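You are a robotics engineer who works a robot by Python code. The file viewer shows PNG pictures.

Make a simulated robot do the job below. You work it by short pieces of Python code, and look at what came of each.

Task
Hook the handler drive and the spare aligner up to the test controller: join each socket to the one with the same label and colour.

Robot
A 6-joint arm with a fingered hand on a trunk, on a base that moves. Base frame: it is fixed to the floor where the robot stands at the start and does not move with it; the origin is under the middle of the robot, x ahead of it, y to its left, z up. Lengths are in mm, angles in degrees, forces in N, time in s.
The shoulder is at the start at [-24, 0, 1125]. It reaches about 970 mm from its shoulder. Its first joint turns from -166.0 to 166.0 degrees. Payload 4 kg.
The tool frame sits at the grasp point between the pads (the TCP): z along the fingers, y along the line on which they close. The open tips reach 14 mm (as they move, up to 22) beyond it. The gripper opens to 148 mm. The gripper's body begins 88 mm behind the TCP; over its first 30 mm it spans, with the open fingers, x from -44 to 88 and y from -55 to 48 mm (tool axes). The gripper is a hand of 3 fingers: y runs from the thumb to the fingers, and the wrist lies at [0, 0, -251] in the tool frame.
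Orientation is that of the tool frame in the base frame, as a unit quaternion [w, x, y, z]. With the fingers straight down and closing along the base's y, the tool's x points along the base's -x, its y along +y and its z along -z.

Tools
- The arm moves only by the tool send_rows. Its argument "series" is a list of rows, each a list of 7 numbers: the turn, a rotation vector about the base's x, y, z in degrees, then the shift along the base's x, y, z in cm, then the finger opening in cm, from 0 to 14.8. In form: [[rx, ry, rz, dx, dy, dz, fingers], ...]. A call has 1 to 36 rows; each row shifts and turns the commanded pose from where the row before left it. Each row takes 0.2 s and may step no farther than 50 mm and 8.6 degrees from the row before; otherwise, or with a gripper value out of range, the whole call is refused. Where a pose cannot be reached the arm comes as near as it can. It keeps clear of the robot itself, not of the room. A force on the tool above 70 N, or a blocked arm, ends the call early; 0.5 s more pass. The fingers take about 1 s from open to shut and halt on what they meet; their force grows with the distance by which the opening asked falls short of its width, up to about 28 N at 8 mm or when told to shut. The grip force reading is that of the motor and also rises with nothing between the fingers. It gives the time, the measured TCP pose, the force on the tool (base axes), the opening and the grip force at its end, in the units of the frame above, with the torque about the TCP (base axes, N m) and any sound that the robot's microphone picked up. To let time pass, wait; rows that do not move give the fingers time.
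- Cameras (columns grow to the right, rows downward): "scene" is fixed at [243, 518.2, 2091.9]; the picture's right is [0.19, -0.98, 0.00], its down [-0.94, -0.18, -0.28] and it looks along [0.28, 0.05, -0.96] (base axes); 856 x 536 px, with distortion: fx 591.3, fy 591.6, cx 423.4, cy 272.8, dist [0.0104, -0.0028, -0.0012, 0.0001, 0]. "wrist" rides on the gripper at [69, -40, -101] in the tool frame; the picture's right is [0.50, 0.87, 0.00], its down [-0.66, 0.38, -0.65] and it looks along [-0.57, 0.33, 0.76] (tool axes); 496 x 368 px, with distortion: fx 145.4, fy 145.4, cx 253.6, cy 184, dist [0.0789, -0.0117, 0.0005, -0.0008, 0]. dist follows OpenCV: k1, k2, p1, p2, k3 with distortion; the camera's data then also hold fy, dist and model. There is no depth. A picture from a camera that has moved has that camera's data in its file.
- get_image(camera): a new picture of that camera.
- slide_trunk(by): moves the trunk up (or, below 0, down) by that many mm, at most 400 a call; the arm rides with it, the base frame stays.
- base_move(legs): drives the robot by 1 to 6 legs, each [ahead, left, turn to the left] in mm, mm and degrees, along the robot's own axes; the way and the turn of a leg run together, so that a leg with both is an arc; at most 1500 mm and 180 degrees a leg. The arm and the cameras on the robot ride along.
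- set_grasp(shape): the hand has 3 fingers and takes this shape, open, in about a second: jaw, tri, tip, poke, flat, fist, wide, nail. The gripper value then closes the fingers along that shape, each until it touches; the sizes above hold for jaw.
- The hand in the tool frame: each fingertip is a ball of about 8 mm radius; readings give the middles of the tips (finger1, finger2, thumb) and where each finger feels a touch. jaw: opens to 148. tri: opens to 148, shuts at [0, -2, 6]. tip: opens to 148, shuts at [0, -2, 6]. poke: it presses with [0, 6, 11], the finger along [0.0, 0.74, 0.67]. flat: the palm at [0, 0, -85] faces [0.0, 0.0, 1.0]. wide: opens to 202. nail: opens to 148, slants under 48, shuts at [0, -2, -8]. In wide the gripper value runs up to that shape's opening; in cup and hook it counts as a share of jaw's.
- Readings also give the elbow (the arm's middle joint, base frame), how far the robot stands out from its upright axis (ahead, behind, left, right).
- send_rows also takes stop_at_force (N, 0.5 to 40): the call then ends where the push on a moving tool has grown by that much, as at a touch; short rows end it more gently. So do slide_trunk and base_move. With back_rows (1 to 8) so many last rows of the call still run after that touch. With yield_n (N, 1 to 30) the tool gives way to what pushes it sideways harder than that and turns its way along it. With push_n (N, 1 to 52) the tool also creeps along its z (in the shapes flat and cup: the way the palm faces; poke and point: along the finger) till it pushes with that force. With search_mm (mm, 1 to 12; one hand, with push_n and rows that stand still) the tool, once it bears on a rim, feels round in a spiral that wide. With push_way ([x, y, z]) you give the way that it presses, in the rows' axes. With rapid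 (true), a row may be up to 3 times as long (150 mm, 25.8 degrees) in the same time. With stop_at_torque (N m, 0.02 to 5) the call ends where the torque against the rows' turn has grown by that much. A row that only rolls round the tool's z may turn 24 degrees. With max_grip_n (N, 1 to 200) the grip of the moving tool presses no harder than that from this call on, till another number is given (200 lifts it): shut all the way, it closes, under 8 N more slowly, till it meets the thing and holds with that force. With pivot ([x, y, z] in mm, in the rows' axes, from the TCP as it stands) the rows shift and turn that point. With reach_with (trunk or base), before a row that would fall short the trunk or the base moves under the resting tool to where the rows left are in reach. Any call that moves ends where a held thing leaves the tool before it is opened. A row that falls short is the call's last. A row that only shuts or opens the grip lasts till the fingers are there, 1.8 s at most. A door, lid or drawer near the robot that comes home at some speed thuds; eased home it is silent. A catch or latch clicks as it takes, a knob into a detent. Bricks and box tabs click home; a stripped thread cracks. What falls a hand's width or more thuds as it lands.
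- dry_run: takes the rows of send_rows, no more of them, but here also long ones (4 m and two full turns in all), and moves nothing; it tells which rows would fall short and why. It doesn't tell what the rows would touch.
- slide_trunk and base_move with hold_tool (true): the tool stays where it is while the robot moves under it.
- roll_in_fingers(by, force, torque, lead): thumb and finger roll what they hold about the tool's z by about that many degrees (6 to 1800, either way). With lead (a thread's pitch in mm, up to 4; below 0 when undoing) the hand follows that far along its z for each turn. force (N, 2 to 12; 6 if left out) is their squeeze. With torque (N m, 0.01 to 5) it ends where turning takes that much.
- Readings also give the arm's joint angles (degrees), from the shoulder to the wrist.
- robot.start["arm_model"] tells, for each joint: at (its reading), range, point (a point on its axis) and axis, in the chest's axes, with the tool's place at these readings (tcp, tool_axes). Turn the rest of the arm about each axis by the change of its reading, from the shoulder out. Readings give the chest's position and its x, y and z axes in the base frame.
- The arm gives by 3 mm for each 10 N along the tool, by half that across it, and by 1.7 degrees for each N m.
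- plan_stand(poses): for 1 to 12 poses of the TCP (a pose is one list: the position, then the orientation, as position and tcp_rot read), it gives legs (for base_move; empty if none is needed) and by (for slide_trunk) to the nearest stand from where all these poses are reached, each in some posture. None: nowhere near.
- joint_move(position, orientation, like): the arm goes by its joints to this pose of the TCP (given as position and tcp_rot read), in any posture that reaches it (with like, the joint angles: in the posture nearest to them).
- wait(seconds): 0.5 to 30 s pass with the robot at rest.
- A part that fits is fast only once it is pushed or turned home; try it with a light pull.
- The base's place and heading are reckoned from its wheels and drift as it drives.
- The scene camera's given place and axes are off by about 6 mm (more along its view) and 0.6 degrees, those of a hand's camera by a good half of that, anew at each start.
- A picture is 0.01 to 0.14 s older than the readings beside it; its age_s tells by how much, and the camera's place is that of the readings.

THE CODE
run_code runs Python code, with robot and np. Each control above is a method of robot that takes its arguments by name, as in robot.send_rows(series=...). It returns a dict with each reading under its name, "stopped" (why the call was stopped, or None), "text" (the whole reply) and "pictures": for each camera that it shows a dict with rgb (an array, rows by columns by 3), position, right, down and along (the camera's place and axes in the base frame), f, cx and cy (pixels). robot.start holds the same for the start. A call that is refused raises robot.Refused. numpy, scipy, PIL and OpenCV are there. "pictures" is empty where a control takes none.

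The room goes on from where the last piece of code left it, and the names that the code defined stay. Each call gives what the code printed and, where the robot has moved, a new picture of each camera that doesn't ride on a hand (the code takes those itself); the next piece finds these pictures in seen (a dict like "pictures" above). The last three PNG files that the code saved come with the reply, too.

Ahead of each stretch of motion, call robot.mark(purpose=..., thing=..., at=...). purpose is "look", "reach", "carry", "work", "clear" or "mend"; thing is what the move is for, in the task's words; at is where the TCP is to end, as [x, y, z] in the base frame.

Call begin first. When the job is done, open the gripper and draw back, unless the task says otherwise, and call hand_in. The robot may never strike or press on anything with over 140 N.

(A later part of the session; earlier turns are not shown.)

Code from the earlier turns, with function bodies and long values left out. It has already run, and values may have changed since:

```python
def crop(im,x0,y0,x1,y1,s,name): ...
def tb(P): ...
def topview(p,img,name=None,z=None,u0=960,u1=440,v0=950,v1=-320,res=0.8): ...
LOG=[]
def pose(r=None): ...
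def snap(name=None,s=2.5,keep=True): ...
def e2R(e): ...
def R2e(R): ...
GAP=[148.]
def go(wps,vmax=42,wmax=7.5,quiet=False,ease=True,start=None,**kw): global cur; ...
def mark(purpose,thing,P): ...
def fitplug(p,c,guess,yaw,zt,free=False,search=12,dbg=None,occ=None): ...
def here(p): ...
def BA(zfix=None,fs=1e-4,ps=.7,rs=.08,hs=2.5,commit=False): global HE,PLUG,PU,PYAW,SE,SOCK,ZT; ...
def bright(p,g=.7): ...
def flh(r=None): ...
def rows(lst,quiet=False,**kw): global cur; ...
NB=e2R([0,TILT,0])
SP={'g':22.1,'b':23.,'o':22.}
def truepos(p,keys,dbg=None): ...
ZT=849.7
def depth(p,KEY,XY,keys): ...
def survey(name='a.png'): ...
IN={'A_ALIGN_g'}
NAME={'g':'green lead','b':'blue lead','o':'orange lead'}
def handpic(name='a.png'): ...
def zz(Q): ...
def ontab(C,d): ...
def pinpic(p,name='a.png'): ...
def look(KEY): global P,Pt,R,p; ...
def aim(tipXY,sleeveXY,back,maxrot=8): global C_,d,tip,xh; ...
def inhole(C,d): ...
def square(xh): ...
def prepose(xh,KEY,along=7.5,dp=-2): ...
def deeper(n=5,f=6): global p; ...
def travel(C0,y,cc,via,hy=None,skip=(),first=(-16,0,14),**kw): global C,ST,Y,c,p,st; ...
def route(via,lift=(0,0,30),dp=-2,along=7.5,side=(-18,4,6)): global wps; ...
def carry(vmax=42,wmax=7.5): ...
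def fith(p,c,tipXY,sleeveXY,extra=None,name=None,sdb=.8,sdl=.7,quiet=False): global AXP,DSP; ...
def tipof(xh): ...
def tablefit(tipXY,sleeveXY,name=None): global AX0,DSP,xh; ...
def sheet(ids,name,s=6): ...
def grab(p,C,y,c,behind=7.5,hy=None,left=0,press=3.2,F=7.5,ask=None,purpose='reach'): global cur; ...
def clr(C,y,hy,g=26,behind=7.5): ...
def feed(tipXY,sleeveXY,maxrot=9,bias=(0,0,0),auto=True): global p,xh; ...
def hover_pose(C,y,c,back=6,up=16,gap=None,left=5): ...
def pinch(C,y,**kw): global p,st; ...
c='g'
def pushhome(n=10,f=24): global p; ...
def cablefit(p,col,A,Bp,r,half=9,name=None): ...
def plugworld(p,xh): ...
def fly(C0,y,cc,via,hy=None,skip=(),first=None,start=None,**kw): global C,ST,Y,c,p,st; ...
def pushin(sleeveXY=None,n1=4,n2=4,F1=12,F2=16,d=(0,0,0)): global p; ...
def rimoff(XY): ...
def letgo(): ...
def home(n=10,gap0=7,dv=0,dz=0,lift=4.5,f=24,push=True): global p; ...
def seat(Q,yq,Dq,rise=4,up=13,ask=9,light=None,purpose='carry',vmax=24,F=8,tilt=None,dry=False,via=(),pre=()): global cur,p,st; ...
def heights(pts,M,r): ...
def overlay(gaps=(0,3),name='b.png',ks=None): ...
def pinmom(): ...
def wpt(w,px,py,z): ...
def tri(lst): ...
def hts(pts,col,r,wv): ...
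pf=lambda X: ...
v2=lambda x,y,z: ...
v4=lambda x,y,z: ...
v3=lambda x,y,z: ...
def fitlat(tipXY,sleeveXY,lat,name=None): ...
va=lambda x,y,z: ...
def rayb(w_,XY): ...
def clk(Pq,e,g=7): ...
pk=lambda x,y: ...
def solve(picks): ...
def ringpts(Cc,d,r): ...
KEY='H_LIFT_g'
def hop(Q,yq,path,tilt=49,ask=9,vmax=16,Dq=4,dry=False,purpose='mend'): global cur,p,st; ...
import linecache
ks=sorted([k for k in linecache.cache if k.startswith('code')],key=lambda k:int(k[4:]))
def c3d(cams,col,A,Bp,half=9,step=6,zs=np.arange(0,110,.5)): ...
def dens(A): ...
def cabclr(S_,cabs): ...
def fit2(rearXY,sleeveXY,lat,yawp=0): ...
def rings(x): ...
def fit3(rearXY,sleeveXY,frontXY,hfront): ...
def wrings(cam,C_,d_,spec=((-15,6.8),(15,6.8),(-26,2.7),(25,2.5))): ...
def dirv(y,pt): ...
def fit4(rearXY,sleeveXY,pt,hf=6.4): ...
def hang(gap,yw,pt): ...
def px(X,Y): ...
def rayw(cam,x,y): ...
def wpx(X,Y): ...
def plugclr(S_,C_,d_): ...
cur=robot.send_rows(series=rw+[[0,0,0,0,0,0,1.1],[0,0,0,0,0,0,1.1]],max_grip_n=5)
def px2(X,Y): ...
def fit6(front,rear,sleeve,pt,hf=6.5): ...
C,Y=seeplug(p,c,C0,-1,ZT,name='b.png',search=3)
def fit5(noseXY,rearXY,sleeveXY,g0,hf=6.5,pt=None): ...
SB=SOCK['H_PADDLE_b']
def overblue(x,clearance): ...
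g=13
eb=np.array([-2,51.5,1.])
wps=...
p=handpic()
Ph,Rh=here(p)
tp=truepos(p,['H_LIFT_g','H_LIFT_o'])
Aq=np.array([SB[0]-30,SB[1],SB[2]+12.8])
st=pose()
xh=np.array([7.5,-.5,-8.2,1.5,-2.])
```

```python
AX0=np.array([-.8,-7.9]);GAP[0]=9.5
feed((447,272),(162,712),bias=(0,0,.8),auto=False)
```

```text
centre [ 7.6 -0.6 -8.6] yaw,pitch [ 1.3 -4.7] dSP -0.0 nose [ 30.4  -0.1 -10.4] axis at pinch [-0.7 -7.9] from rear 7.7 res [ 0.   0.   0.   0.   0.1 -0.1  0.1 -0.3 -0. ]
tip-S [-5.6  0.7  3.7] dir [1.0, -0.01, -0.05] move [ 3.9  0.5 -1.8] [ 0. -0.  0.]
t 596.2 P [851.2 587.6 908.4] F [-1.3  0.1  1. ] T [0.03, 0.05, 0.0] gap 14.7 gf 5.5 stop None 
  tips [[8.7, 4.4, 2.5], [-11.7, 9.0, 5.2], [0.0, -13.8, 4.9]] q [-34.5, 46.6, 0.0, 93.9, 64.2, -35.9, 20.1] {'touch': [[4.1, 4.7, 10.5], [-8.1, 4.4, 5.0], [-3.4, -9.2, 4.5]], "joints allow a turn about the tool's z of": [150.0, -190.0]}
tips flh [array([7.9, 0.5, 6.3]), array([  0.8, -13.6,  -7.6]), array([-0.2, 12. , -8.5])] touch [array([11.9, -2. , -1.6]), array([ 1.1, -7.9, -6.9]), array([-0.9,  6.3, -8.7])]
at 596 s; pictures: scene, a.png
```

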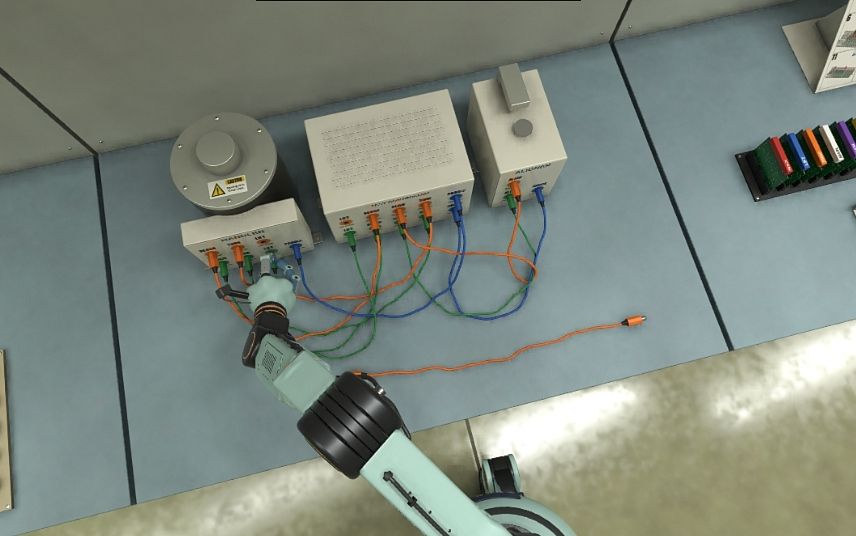

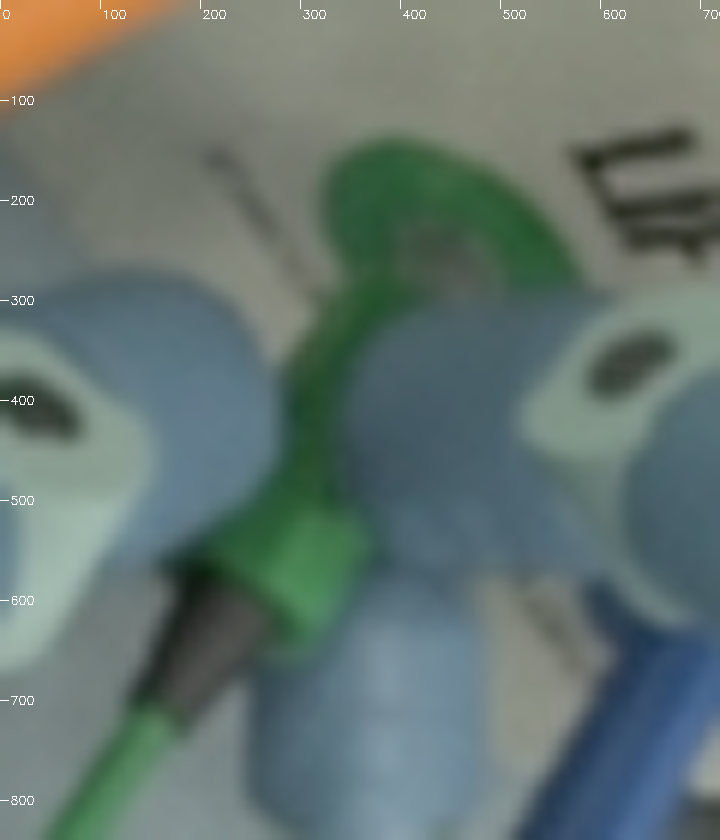

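```python
KS=['H_LIFT_g','H_LIFT_o']
print('depth',depth(p,KEY,(161,714),KS))
rows([([1.7,0,0],9.5)]*3,max_grip_n=10);p=handpic();print(np.round(pinmom()*1000))
```

```text
depth (np.float64(8.4), array([-0.9,  0.6]))
t 597.2 P [853.9 587.8 909.3] F [-4.9  0.8  2.5] T [-0.01, -0.03, 0.02] gap 14.0 gf 9.9 stop None 
  tips [[7.3, 5.3, 3.0], [-11.7, 9.0, 5.2], [-0.1, -13.2, 5.3]] q [-34.3, 46.9, 0.0, 93.1, 64.4, -35.5, 19.3] {'touch': [[3.8, 5.2, 10.7], [-7.7, 3.7, 4.9], [-2.4, -8.5, 5.4]], "joints allow a turn about the tool's z of": [150.0, -190.0]}
tips flh [array([ 7.8, -0.9,  5.4]), array([  0.8, -13.6,  -7.6]), array([ 0.2, 11.4, -8.5])] touch [array([12.1, -2.6, -1.7]), array([ 1. , -7.1, -6.8]), array([ 0.5,  6.2, -8.3])]
[-11.   5.  13.]
at 597 s; pictures: scene, a.png
```

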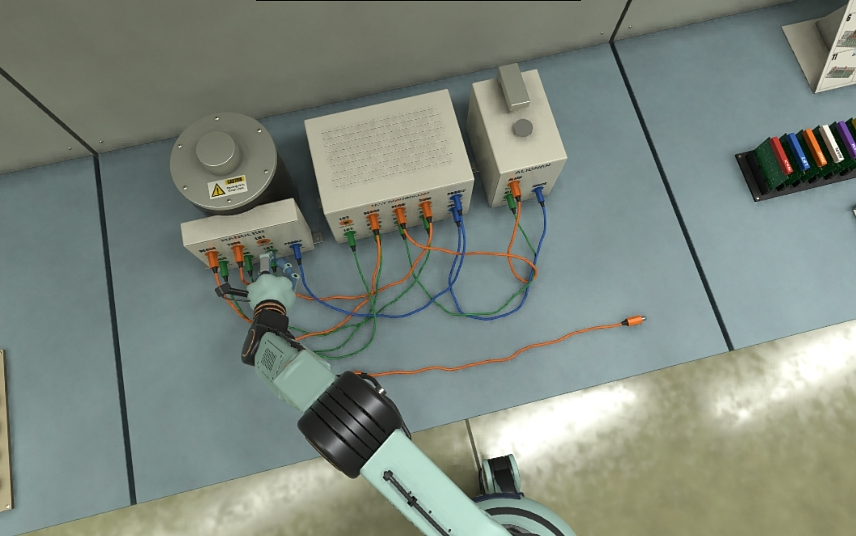

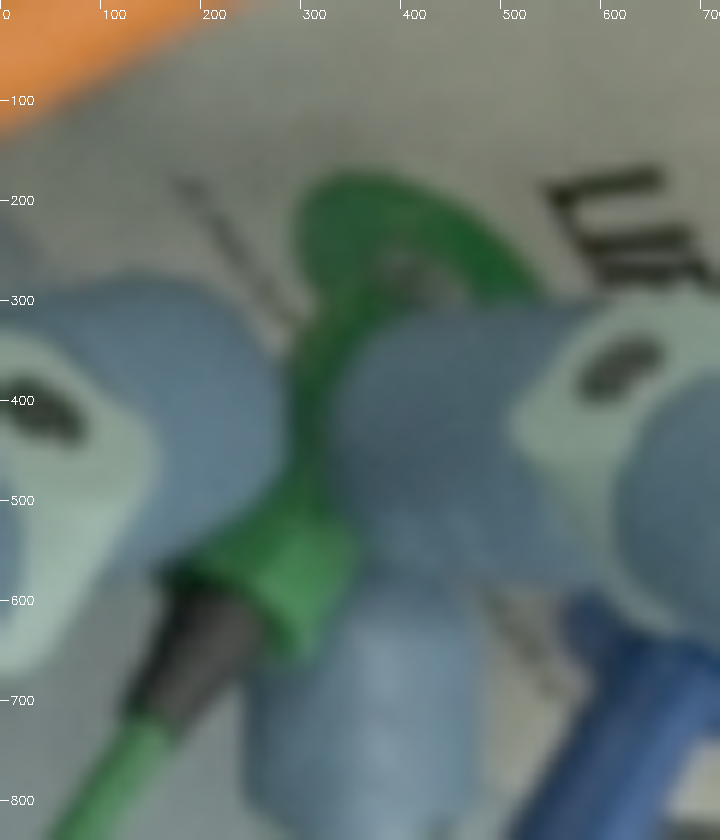

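```python
print('depth',depth(p,KEY,(152,728),KS))
rows([([2,0,.15],8)]*3,max_grip_n=14);p=handpic();print(np.round(pinmom()*1000),cur.get('heard'))
```

```text
depth (np.float64(6.0), array([-1.1,  0.8]))
t 598.1 P [859.6 586.9 911.3] F [-10.6  -0.6   3. ] T [0.01, 0.02, 0.04] gap 14.4 gf 13.9 stop None 
  tips [[6.3, 4.3, 1.6], [-11.1, 7.8, 4.9], [-0.1, -13.2, 5.3]] q [-34.0, 47.0, 0.0, 92.2, 65.0, -34.9, 18.4] {'touch': [[1.7, 3.2, 10.0], [-9.1, 3.9, 4.8], [-2.2, -9.2, 5.5]], "joints allow a turn about the tool's z of": [150.0, -190.0]}
tips flh [array([ 5.9, -0.6,  5.1]), array([  0.5, -12.3,  -7.5]), array([ 0.2, 11.4, -8.5])] touch [array([ 9.8, -1.9, -3.6]), array([ 0.3, -7.9, -7.6]), array([ 0.5,  6.9, -8.5])]
[ 24. -32.  87.] None
at 598 s; pictures: scene, a.png
```

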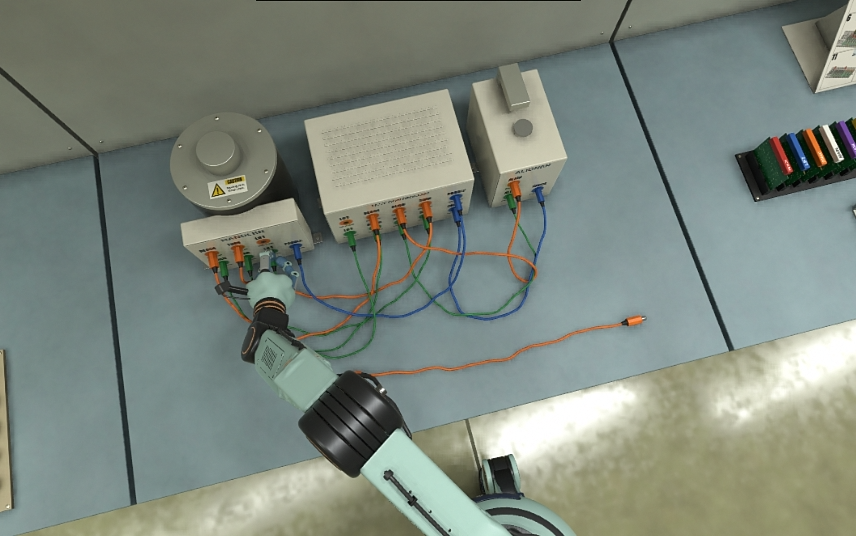

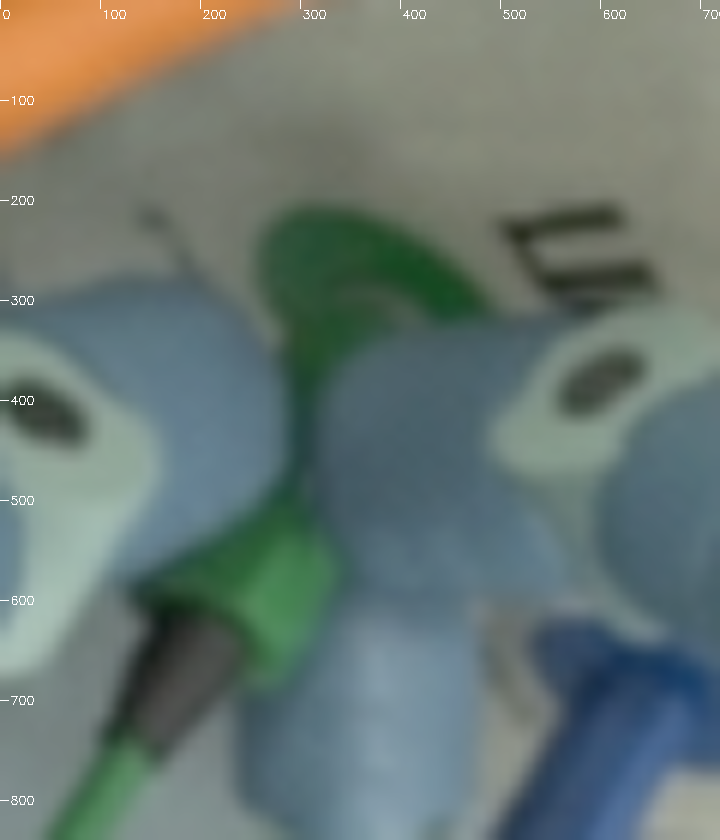

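```python
print('depth',depth(p,KEY,(135,752),KS))
rows([([1.5,0,-.8],7),([1.5,0,-.6],7),([1.3,0,-.2],7)],max_grip_n=17);p=handpic();print(np.round(pinmom()*1000),cur.get('heard'))
if cur.get('heard')=='snap': IN.add(KEY)
```

```text
depth (np.float64(4.2), array([-1.7,  1.2]))
t 599.0 P [862.7 587.5 910.6] F [-10.2   0.6   7.3] T [0.02, -0.08, 0.06] gap 13.9 gf 16.8 stop None 
  tips [[5.3, 2.9, 0.8], [-9.7, 8.8, 4.8], [-0.1, -13.2, 5.3]] q [-33.8, 47.5, 0.0, 91.5, 65.0, -34.8, 18.1] {'touch': [[2.6, 4.0, 10.2], [-8.4, 3.8, 4.8], [-2.3, -7.3, 5.2]], "joints allow a turn about the tool's z of": [150.0, -190.0], 'heard': 'snap'}
tips flh [array([4.3, 0.1, 4.3]), array([  1.4, -12.5,  -6.1]), array([ 0.2, 11.4, -8.5])] touch [array([10.7, -2.2, -2.7]), array([ 0.6, -7.5, -7.2]), array([ 0.8,  5.2, -7.6])]
[ 34. -23.  81.] snap
at 599 s; pictures: scene, a.png
```

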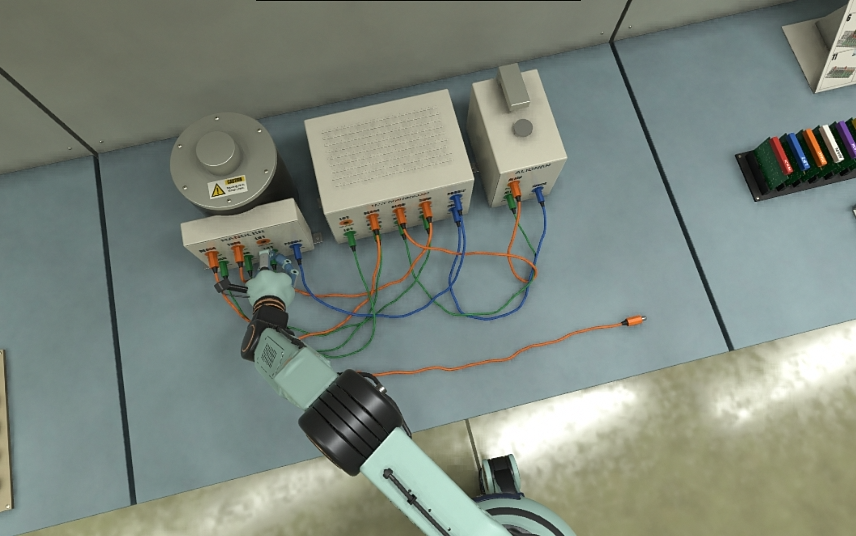

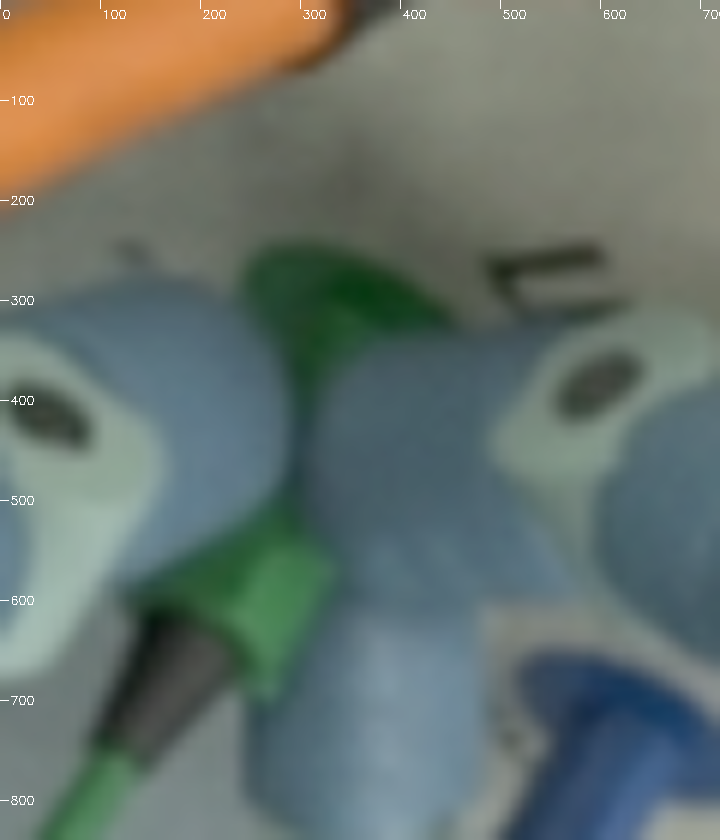

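```python
print(len(IN),'depth',depth(p,KEY,(118,760),KS))
sc=survey('s.png')
print(fitplug(sc,'o',(600,473),80,ZT));print(fitplug(sc,'o',(565,-123),-90,ZT))
topview(sc,sc['rgb'],'t.png',z=ZT+6,u0=720,u1=520,v0=600,v1=340,res=.25)
```

```text
18 depth (np.float64(1.2), array([-0.8,  0.5]))
(array([593.9, 463.9, 858.2]), np.float64(79.11385228734555), array([], dtype=float64), np.float64(0.5315682707873651))
(array([ 564. , -122.6,  858.2]), np.float64(-90.71453555111567), array([], dtype=float64), np.float64(0.0975807610419296))
at 599 s; pictures: s.png, t.png
```

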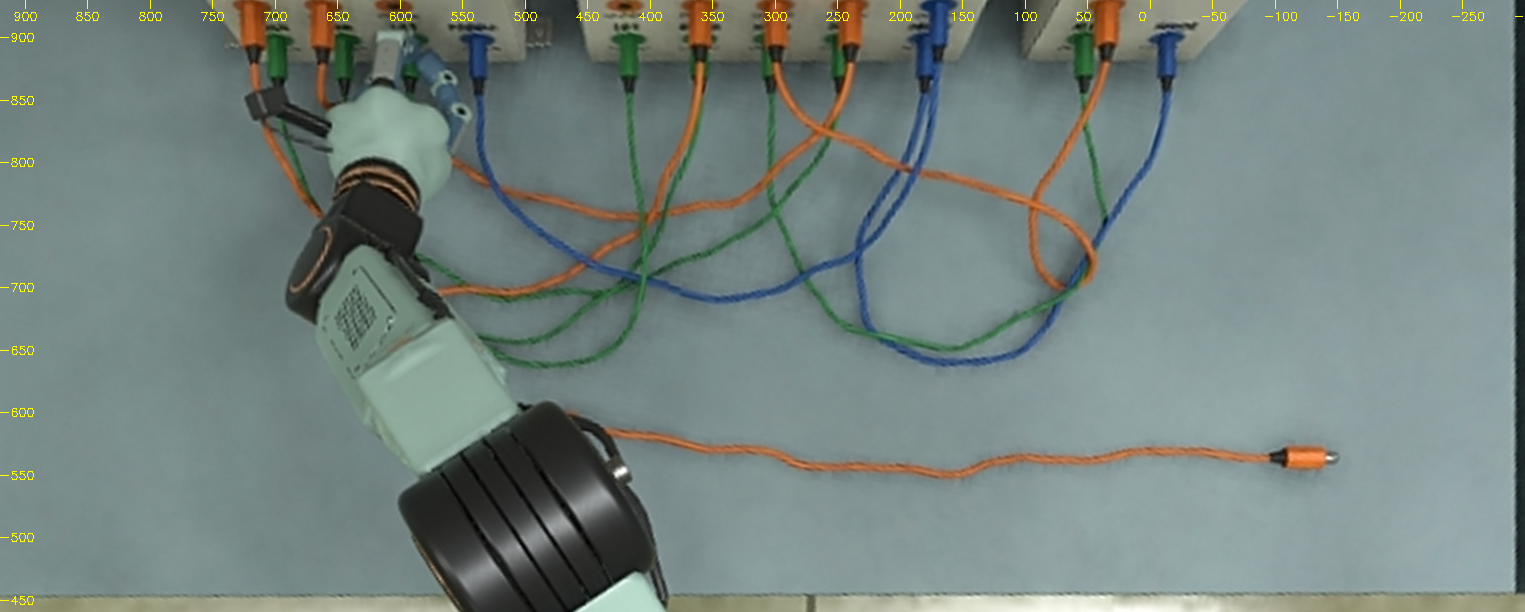

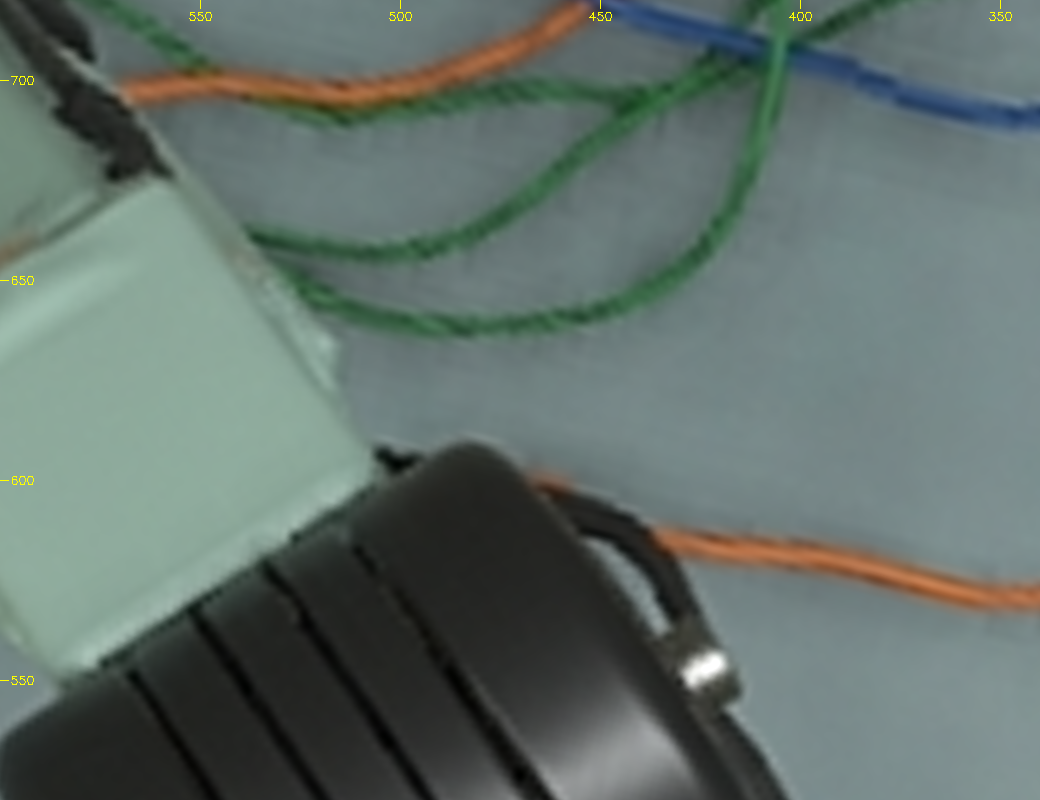

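```python
letgo();pv=snap();crop(bright(pv,.6)['rgb'],190,110,310,230,7,'t.png')
GT=50
fly(np.array([597.,473,858.2]),80,'o',[(800,582,962,8,53),(715,545,958,40,52),(630,485,920,70,51)],hy=80,first=(-14,1,20),gap=31)
KEY='H_LIFT_o'
```

```text
let go [855.5 586.8 910.6] [-0.3 -1.2 -0.5]
13 rows; joint step,err,min q5,q 19.0 0.0 28.0 [  2.  33. 129. -94. -50.  79.] {'panel': 10, 'table': 16, 'plugs': 5}
t 602.9 P [591.2 461.5 891.5] F [-0.3 -0.3 -0.4] T [-0.0, 0.02, 0.03] gap 31.0 gf 0.2 stop None 
  tips [[20.3, 10.9, 6.5], [-19.9, 11.1, 5.6], [0.8, -22.5, 5.8]] q [2.1, 32.8, 0.0, 129.9, -93.1, -50.5, 78.3] {"joints allow a turn about the tool's z of": [90.0, -250.0]}
plug [591.9 473.5 858.2] 76.8 [] 0.068
at 603 s; pictures: scene, t.png, b.png, w.png
```

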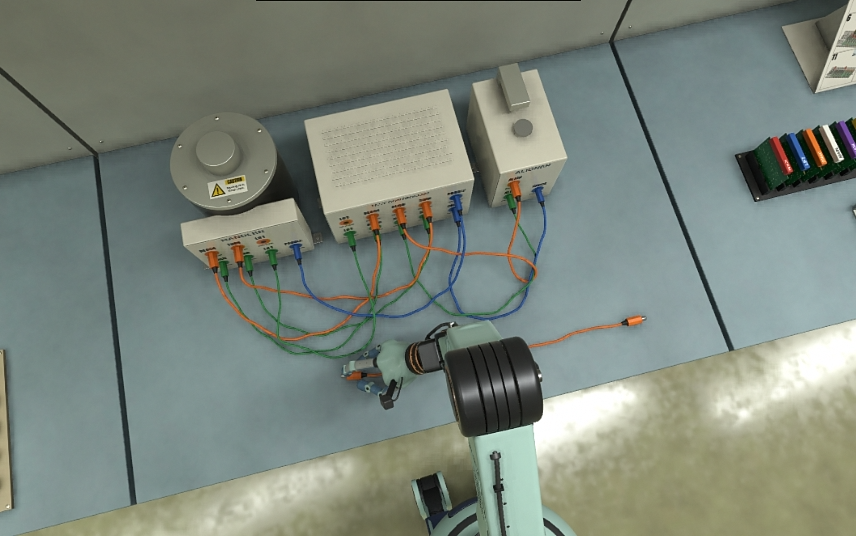

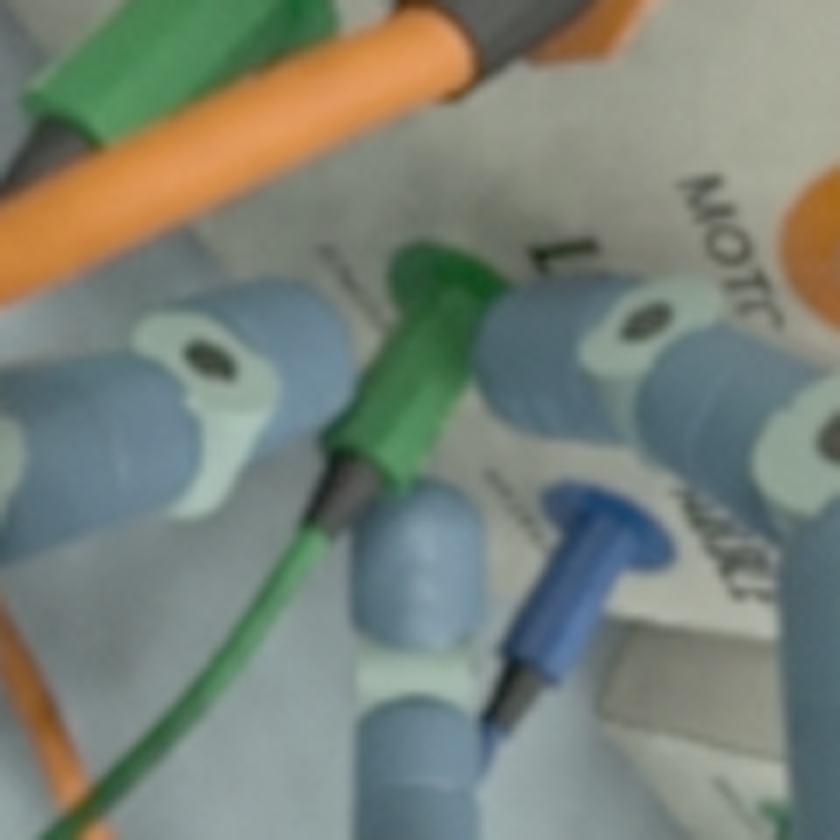

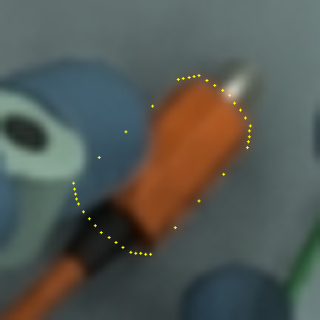

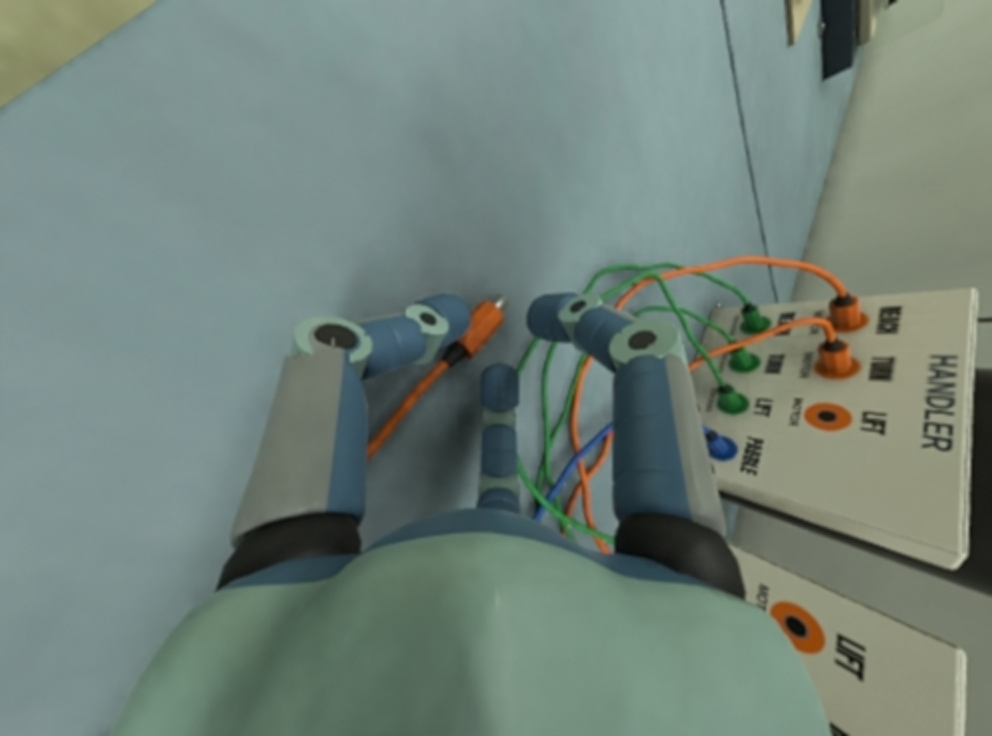

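```python
GT=51;GAP[0]=28
pinch(C,Y,hy=77,ask=19.5,press=3.7,F=8,behind=8.0)
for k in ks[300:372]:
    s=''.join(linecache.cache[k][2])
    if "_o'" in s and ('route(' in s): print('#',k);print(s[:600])
```

```text
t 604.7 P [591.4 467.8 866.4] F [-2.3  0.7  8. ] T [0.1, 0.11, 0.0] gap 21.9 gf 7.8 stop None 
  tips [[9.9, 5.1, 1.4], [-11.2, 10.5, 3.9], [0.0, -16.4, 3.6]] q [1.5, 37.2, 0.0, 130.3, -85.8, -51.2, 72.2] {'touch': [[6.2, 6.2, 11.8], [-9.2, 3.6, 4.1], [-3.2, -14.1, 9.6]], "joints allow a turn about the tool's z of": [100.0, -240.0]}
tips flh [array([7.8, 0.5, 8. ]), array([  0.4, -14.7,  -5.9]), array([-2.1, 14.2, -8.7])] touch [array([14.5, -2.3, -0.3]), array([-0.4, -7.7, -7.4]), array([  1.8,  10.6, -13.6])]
at 605 s; pictures: scene, a.png
```

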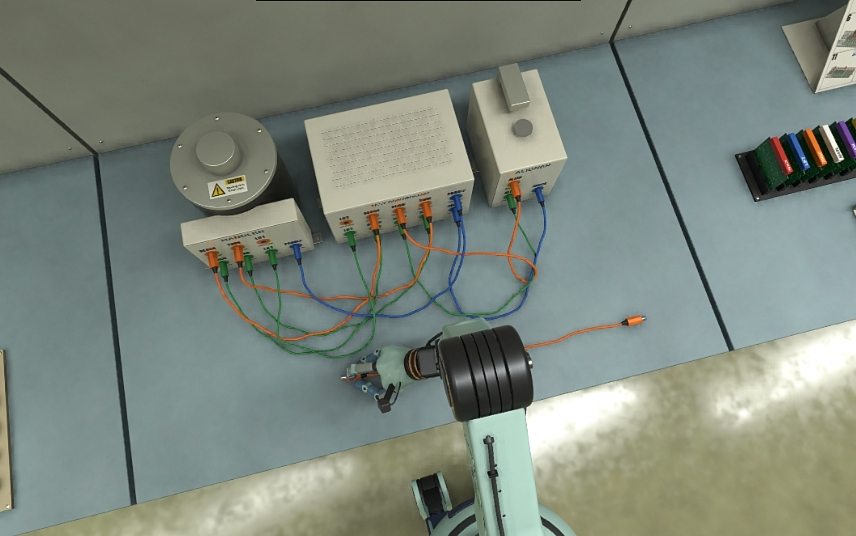

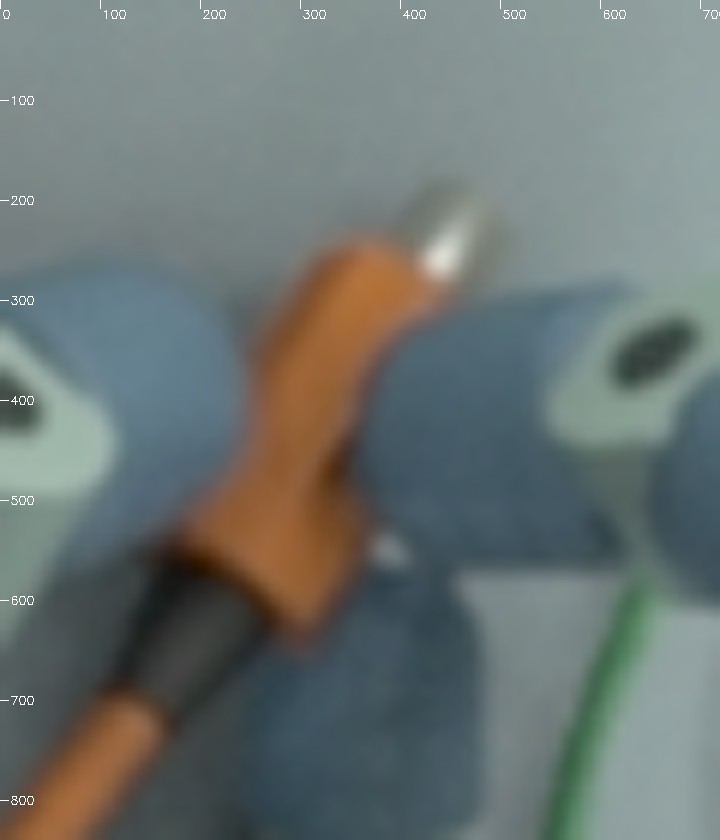

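```python
print(tablefit((455,228),(135,712),name='b.png'),SP)
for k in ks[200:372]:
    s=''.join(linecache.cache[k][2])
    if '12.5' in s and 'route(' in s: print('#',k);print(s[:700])
last=None
for i,q_ in enumerate(LOG):
    r_=q_['state'];P_,R_=pose(r_)
    if r_['time']==last: continue
    last=r_['time']
    if P_[2]>960 and P_[0]>835 and r_.get('touch'): print(i,last,P_.round(0),R2e(R_).round(0),tb(r_['contact_force']).round(1),r_['finger_gap'],r_['grasp_force'],r_.get('heard',''))
```

```text
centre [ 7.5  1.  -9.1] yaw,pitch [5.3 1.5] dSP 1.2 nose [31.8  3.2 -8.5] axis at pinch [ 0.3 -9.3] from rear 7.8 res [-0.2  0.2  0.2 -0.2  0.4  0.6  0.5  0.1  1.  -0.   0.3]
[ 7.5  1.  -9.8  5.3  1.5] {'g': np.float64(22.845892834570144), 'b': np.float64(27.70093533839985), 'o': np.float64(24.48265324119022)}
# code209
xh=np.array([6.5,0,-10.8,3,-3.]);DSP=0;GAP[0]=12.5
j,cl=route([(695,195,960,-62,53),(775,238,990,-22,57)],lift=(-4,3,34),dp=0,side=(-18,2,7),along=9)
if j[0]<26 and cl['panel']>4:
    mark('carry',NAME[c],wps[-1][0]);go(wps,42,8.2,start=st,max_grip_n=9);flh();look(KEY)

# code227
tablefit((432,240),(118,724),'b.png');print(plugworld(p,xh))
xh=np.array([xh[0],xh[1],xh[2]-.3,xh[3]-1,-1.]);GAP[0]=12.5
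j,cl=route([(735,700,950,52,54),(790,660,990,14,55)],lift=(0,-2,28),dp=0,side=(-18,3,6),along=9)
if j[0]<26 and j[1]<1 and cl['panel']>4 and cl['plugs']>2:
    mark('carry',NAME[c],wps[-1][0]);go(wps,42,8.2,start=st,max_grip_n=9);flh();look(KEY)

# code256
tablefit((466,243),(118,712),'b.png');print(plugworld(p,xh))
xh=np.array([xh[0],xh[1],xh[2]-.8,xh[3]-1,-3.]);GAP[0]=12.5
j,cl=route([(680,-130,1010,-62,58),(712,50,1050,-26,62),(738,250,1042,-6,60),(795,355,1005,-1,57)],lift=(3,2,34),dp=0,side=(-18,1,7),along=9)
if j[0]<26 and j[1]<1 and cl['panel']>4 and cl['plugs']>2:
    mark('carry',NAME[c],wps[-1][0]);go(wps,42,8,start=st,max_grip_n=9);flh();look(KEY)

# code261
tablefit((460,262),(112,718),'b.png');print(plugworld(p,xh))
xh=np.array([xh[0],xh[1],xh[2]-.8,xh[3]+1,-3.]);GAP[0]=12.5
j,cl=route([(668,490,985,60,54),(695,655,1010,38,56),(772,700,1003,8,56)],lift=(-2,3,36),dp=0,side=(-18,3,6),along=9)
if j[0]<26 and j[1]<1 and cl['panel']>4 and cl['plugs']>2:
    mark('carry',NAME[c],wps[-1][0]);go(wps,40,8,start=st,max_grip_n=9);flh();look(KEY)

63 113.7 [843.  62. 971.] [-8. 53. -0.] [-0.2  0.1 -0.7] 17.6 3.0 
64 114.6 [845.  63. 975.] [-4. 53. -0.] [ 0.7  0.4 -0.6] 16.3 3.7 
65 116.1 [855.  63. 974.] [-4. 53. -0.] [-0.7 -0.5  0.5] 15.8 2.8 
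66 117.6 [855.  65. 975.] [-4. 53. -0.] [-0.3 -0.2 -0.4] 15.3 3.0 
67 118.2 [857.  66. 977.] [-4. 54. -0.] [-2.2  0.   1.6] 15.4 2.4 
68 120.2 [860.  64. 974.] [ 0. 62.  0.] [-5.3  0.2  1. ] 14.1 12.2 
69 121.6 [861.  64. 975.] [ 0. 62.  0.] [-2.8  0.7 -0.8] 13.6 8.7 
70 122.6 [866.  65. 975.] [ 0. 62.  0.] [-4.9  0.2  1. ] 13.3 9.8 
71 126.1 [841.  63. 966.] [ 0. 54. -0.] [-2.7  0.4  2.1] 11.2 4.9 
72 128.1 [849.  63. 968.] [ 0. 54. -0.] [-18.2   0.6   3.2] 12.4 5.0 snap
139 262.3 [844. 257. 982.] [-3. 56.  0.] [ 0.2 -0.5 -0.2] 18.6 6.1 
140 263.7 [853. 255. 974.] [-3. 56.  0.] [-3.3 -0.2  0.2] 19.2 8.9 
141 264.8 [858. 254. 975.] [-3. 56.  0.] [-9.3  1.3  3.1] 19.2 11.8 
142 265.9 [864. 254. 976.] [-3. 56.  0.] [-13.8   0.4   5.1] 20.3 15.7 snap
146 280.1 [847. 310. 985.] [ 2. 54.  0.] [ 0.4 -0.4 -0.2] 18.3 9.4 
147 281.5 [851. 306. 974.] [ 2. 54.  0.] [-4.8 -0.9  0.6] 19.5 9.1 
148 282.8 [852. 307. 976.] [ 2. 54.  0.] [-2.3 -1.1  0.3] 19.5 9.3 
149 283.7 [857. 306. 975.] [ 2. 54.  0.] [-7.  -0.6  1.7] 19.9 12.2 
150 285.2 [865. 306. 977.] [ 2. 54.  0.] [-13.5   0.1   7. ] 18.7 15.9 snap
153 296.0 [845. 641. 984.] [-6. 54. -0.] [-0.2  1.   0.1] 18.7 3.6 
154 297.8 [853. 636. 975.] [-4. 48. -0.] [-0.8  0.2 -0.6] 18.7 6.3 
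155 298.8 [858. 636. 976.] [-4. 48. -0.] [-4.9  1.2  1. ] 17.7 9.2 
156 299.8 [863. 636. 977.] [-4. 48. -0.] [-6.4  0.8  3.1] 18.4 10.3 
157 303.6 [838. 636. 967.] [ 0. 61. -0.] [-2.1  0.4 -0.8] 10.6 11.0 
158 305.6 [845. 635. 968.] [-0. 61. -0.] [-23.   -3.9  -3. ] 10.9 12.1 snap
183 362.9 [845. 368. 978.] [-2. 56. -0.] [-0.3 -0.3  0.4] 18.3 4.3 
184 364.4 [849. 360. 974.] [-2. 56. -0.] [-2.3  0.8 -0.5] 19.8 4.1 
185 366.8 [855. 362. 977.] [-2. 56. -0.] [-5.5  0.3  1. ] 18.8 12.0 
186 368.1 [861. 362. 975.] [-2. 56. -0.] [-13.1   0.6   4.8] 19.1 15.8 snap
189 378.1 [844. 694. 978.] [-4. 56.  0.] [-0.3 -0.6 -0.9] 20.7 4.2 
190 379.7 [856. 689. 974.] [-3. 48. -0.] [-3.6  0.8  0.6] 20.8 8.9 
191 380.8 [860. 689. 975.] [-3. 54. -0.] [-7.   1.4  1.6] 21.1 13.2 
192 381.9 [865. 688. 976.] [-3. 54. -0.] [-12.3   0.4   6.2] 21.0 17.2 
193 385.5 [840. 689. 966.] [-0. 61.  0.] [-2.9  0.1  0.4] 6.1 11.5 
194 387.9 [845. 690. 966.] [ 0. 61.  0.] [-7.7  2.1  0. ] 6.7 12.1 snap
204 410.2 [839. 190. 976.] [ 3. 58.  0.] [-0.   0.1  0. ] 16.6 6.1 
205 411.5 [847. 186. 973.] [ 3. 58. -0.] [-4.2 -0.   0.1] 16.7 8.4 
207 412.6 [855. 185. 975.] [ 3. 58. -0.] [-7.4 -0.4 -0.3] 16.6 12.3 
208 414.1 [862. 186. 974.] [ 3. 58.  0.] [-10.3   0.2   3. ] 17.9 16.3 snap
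at 605 s; pictures: b.png
```

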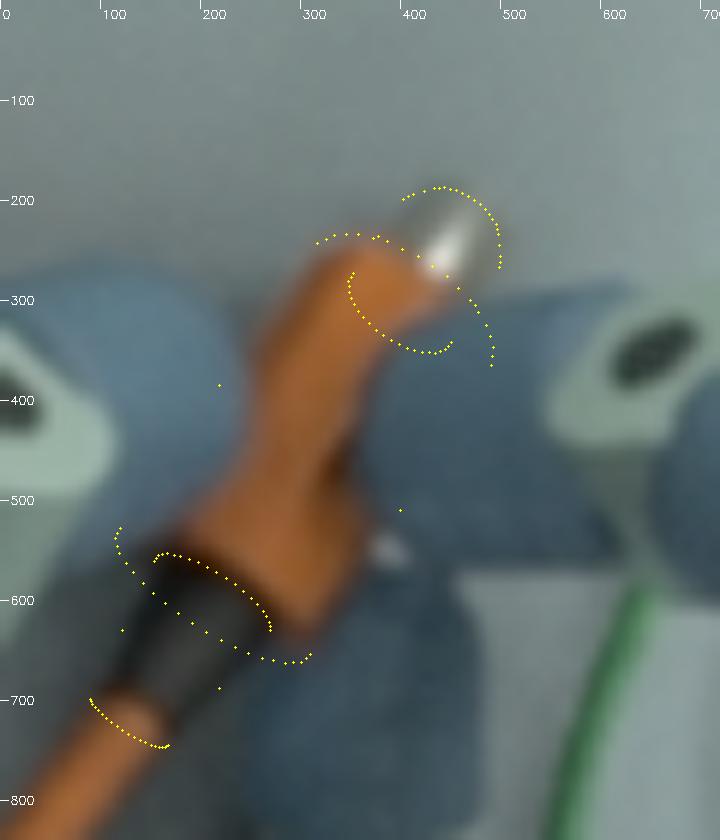

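```python
xh=np.array([xh[0],xh[1]-.5,xh[2]-.5,xh[3]-1.5,-2.]);GAP[0]=12.5;DSP=0
j,cl=route([(622,505,955,58,53),(705,560,1000,28,56),(790,585,993,0,56)],lift=(1,3,32),dp=0,side=(-18,0,7),along=9)
if j[0]<26 and j[1]<1 and cl['panel']>4 and cl['plugs']>1:
    mark('carry',NAME[c],wps[-1][0]);go(wps,38,7.8,start=st,max_grip_n=7);flh();look(KEY)
else: print('not moved')
```

```text
[842.7 588.3 979.6] [-3.8 55.   0. ]
16 rows; joint step,err,min q5,q 16.0 0.0 33.0 [-36.  39.  95.  76. -36.   9.] {'panel': 19, 'table': 7, 'plugs': 5}
t 608.5 P [844.4 591.4 979. ] F [-0.2 -0.4 -0.4] T [0.01, -0.04, -0.01] gap 18.7 gf 3.3 stop None 
  tips [[12.8, 7.0, 3.9], [-13.0, 8.6, 5.1], [0.0, -17.3, 6.3]] q [-36.3, 38.7, 0.0, 95.5, 75.3, -36.0, 9.4] {'touch': [None, [-9.8, 3.3, 4.7], [-3.1, -10.6, 6.1]], "joints allow a turn about the tool's z of": [160.0, -180.0]}
tips flh [array([11.9,  0.3,  9.3]), array([ -0.1, -13.9,  -8.6]), array([ -0.2,  15. , -10.7])] touch [None, array([-0.4, -7.8, -8.3]), array([  0.1,   7.6, -10. ])]
true [843.  588.4 979.3] [-1.2 -1.8  0.1] ['H_LIFT_o'] [0.1 0.3]
at 609 s; pictures: scene, a.png
```

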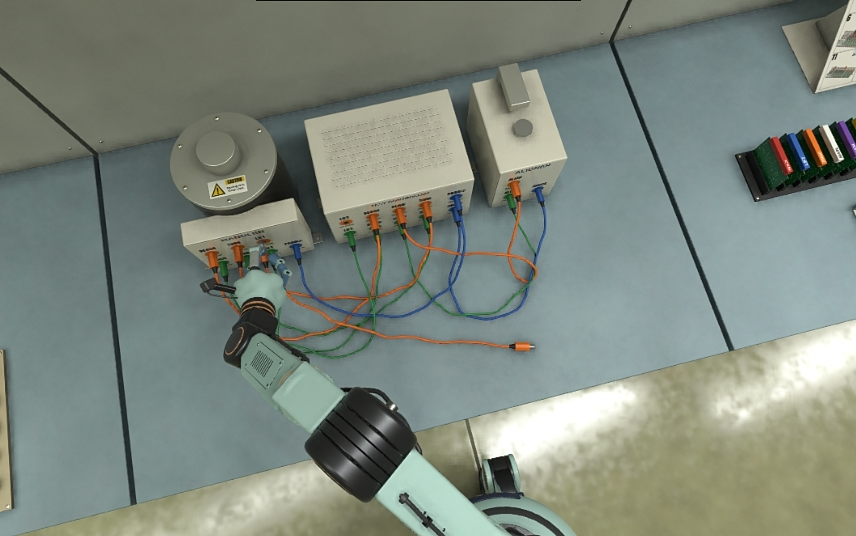

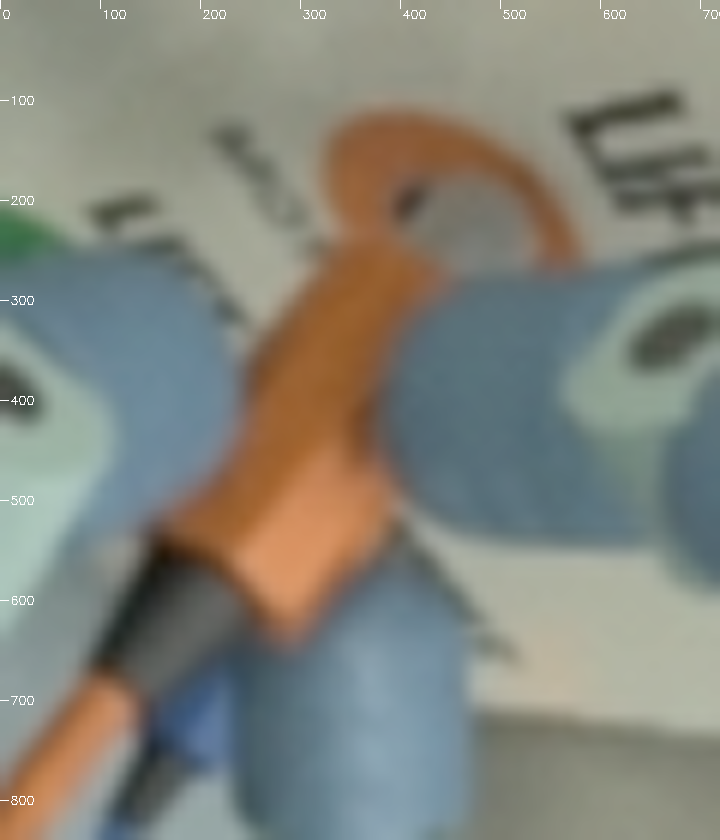

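```python
AX0=np.array([.5,-9.8]);SP['o']=24.0
rows([([0,0,0],12.5)],max_grip_n=9,quiet=True) if False else None
feed((470,227),(115,688),bias=(0,0,.8),auto=False)
```

```text
centre [ 8.2  1.5 -9.3] yaw,pitch [3.5 5.7] dSP 0.1 nose [32.1  3.  -6.9] axis at pinch [  1.  -10.1] from rear 7.1 res [ 0.1  0.1  0.2  0.1  0.6 -0.3  0.4  0.4  0.1]
tip-S [-4.9  5.2  9.5] dir [0.99, 0.0, 0.14] move [ 4.5 -3.9 -2.7] [ 0.   7.8 -0. ]
t 610.0 P [850.9 583.5 973.8] F [-1.4 -0.7 -0.4] T [-0.03, 0.05, 0.04] gap 18.2 gf 3.4 stop None 
  tips [[12.8, 7.0, 3.9], [-13.1, 7.6, 5.5], [0.0, -17.3, 6.3]] q [-34.3, 38.8, 0.0, 90.2, 95.0, -30.6, -11.1] {'touch': [None, [-11.3, 2.5, 4.4], [-3.1, -11.9, 5.6]], "joints allow a turn about the tool's z of": [180.0, -160.0]}
tips flh [array([11.9,  0.3,  9.3]), array([ -0.1, -13.1,  -9.3]), array([ -0.2,  15. , -10.7])] touch [None, array([-1.6, -7.8, -9.5]), array([ -0.7,   8.8, -10.3])]
at 610 s; pictures: scene, a.png
```

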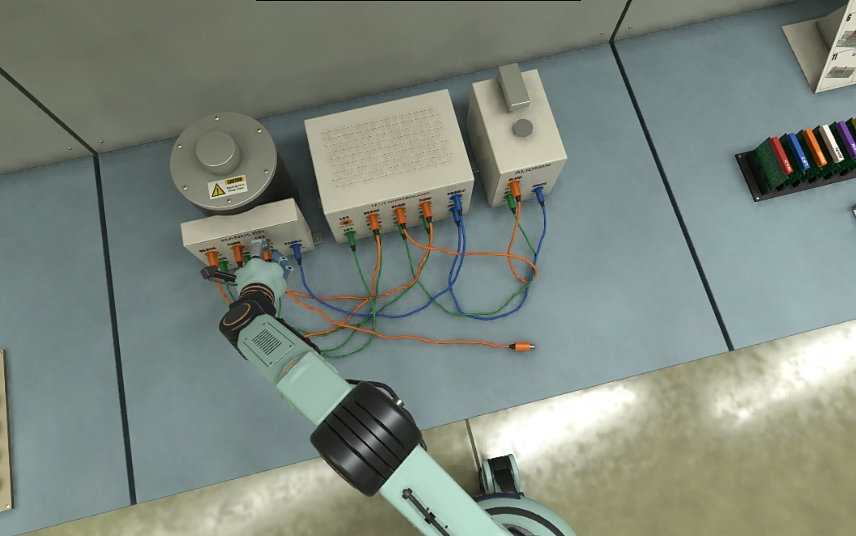

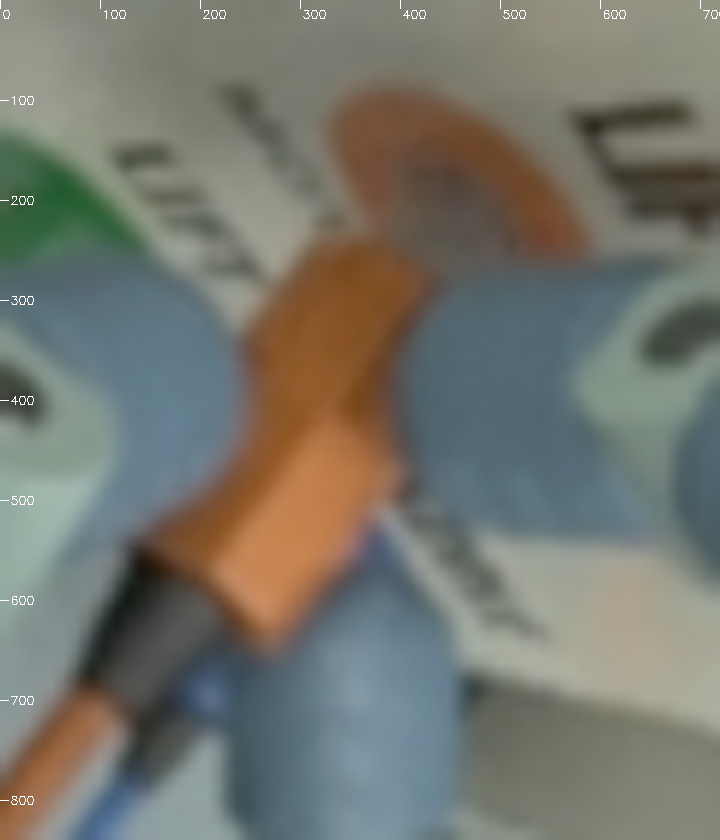

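```python
KS=['H_LIFT_o','H_LIFT_g']
print(truepos(p,KS));print('depth',depth(p,KEY,(98,700),KS))
overlay((9,11),ks=KS)
```

```text
(array([851.1, 583.5, 973.9]), array([0., 0., 0.]), [], array([], dtype=float64))
depth (np.float64(10.9), array([ 0.6, -0.4]))
at 610 s; pictures: b.png
```

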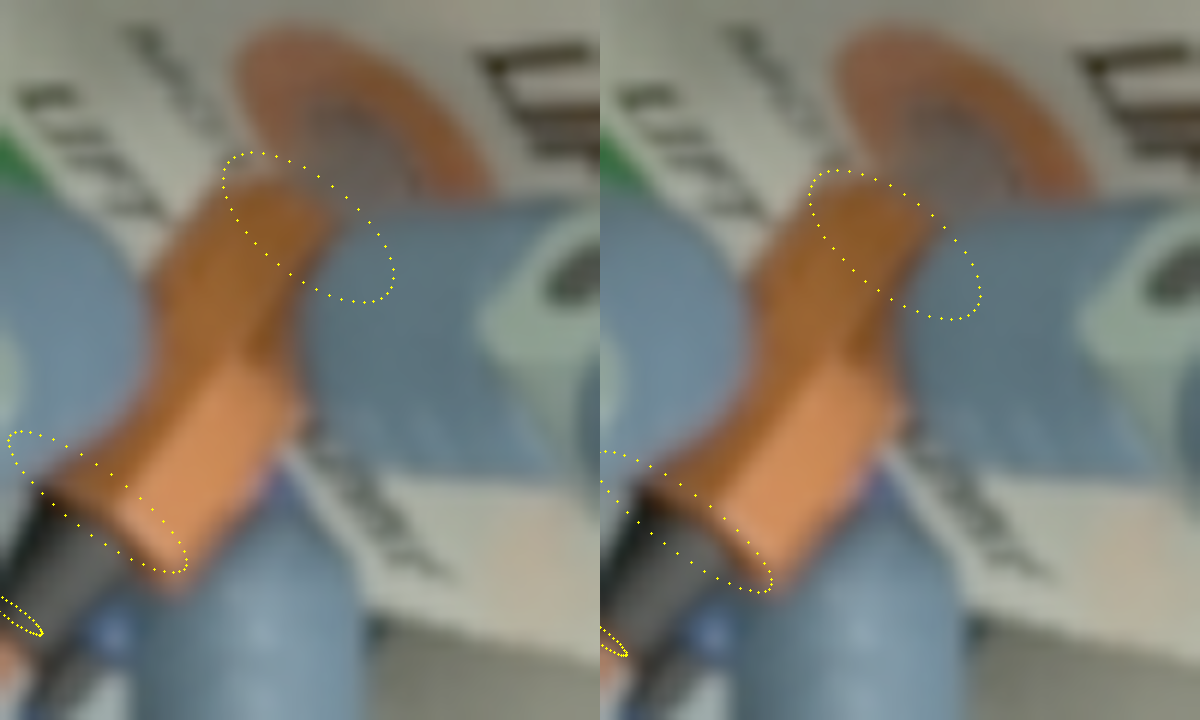

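```python
rows([([0,0,.7],12.5),([1.3,0,.3],12.5,[0,-2,0]),([1.7,0,0],12.5,[0,-2,0]),([1.7,0,0],12.5,[0,-1.5,0])],max_grip_n=10);p=handpic();print(np.round(pinmom()*1000))
```

```text
t 611.3 P [854.  584.3 976.1] F [-3.4 -0.1  0.4] T [-0.02, -0.02, 0.0] gap 17.6 gf 10.2 stop None 
  tips [[7.3, 4.8, 1.8], [-12.7, 8.6, 5.0], [0.2, -15.0, 5.3]] q [-34.8, 39.4, 0.0, 92.6, 81.2, -33.1, 2.7] {'touch': [[5.6, 3.9, 9.5], [-9.6, 4.4, 3.7], [-1.7, -11.2, 4.7]], "joints allow a turn about the tool's z of": [170.0, -170.0]}
tips flh [array([ 6.7, -0.5,  5.9]), array([ -0. , -13.8,  -8.4]), array([-0.2, 13.1, -9. ])] touch [array([11.7, -0.6, -0.3]), array([-0.7, -8.6, -7.1]), array([-0.5,  8.8, -8.5])]
[-20. -52.   4.]
at 611 s; pictures: scene, a.png
```

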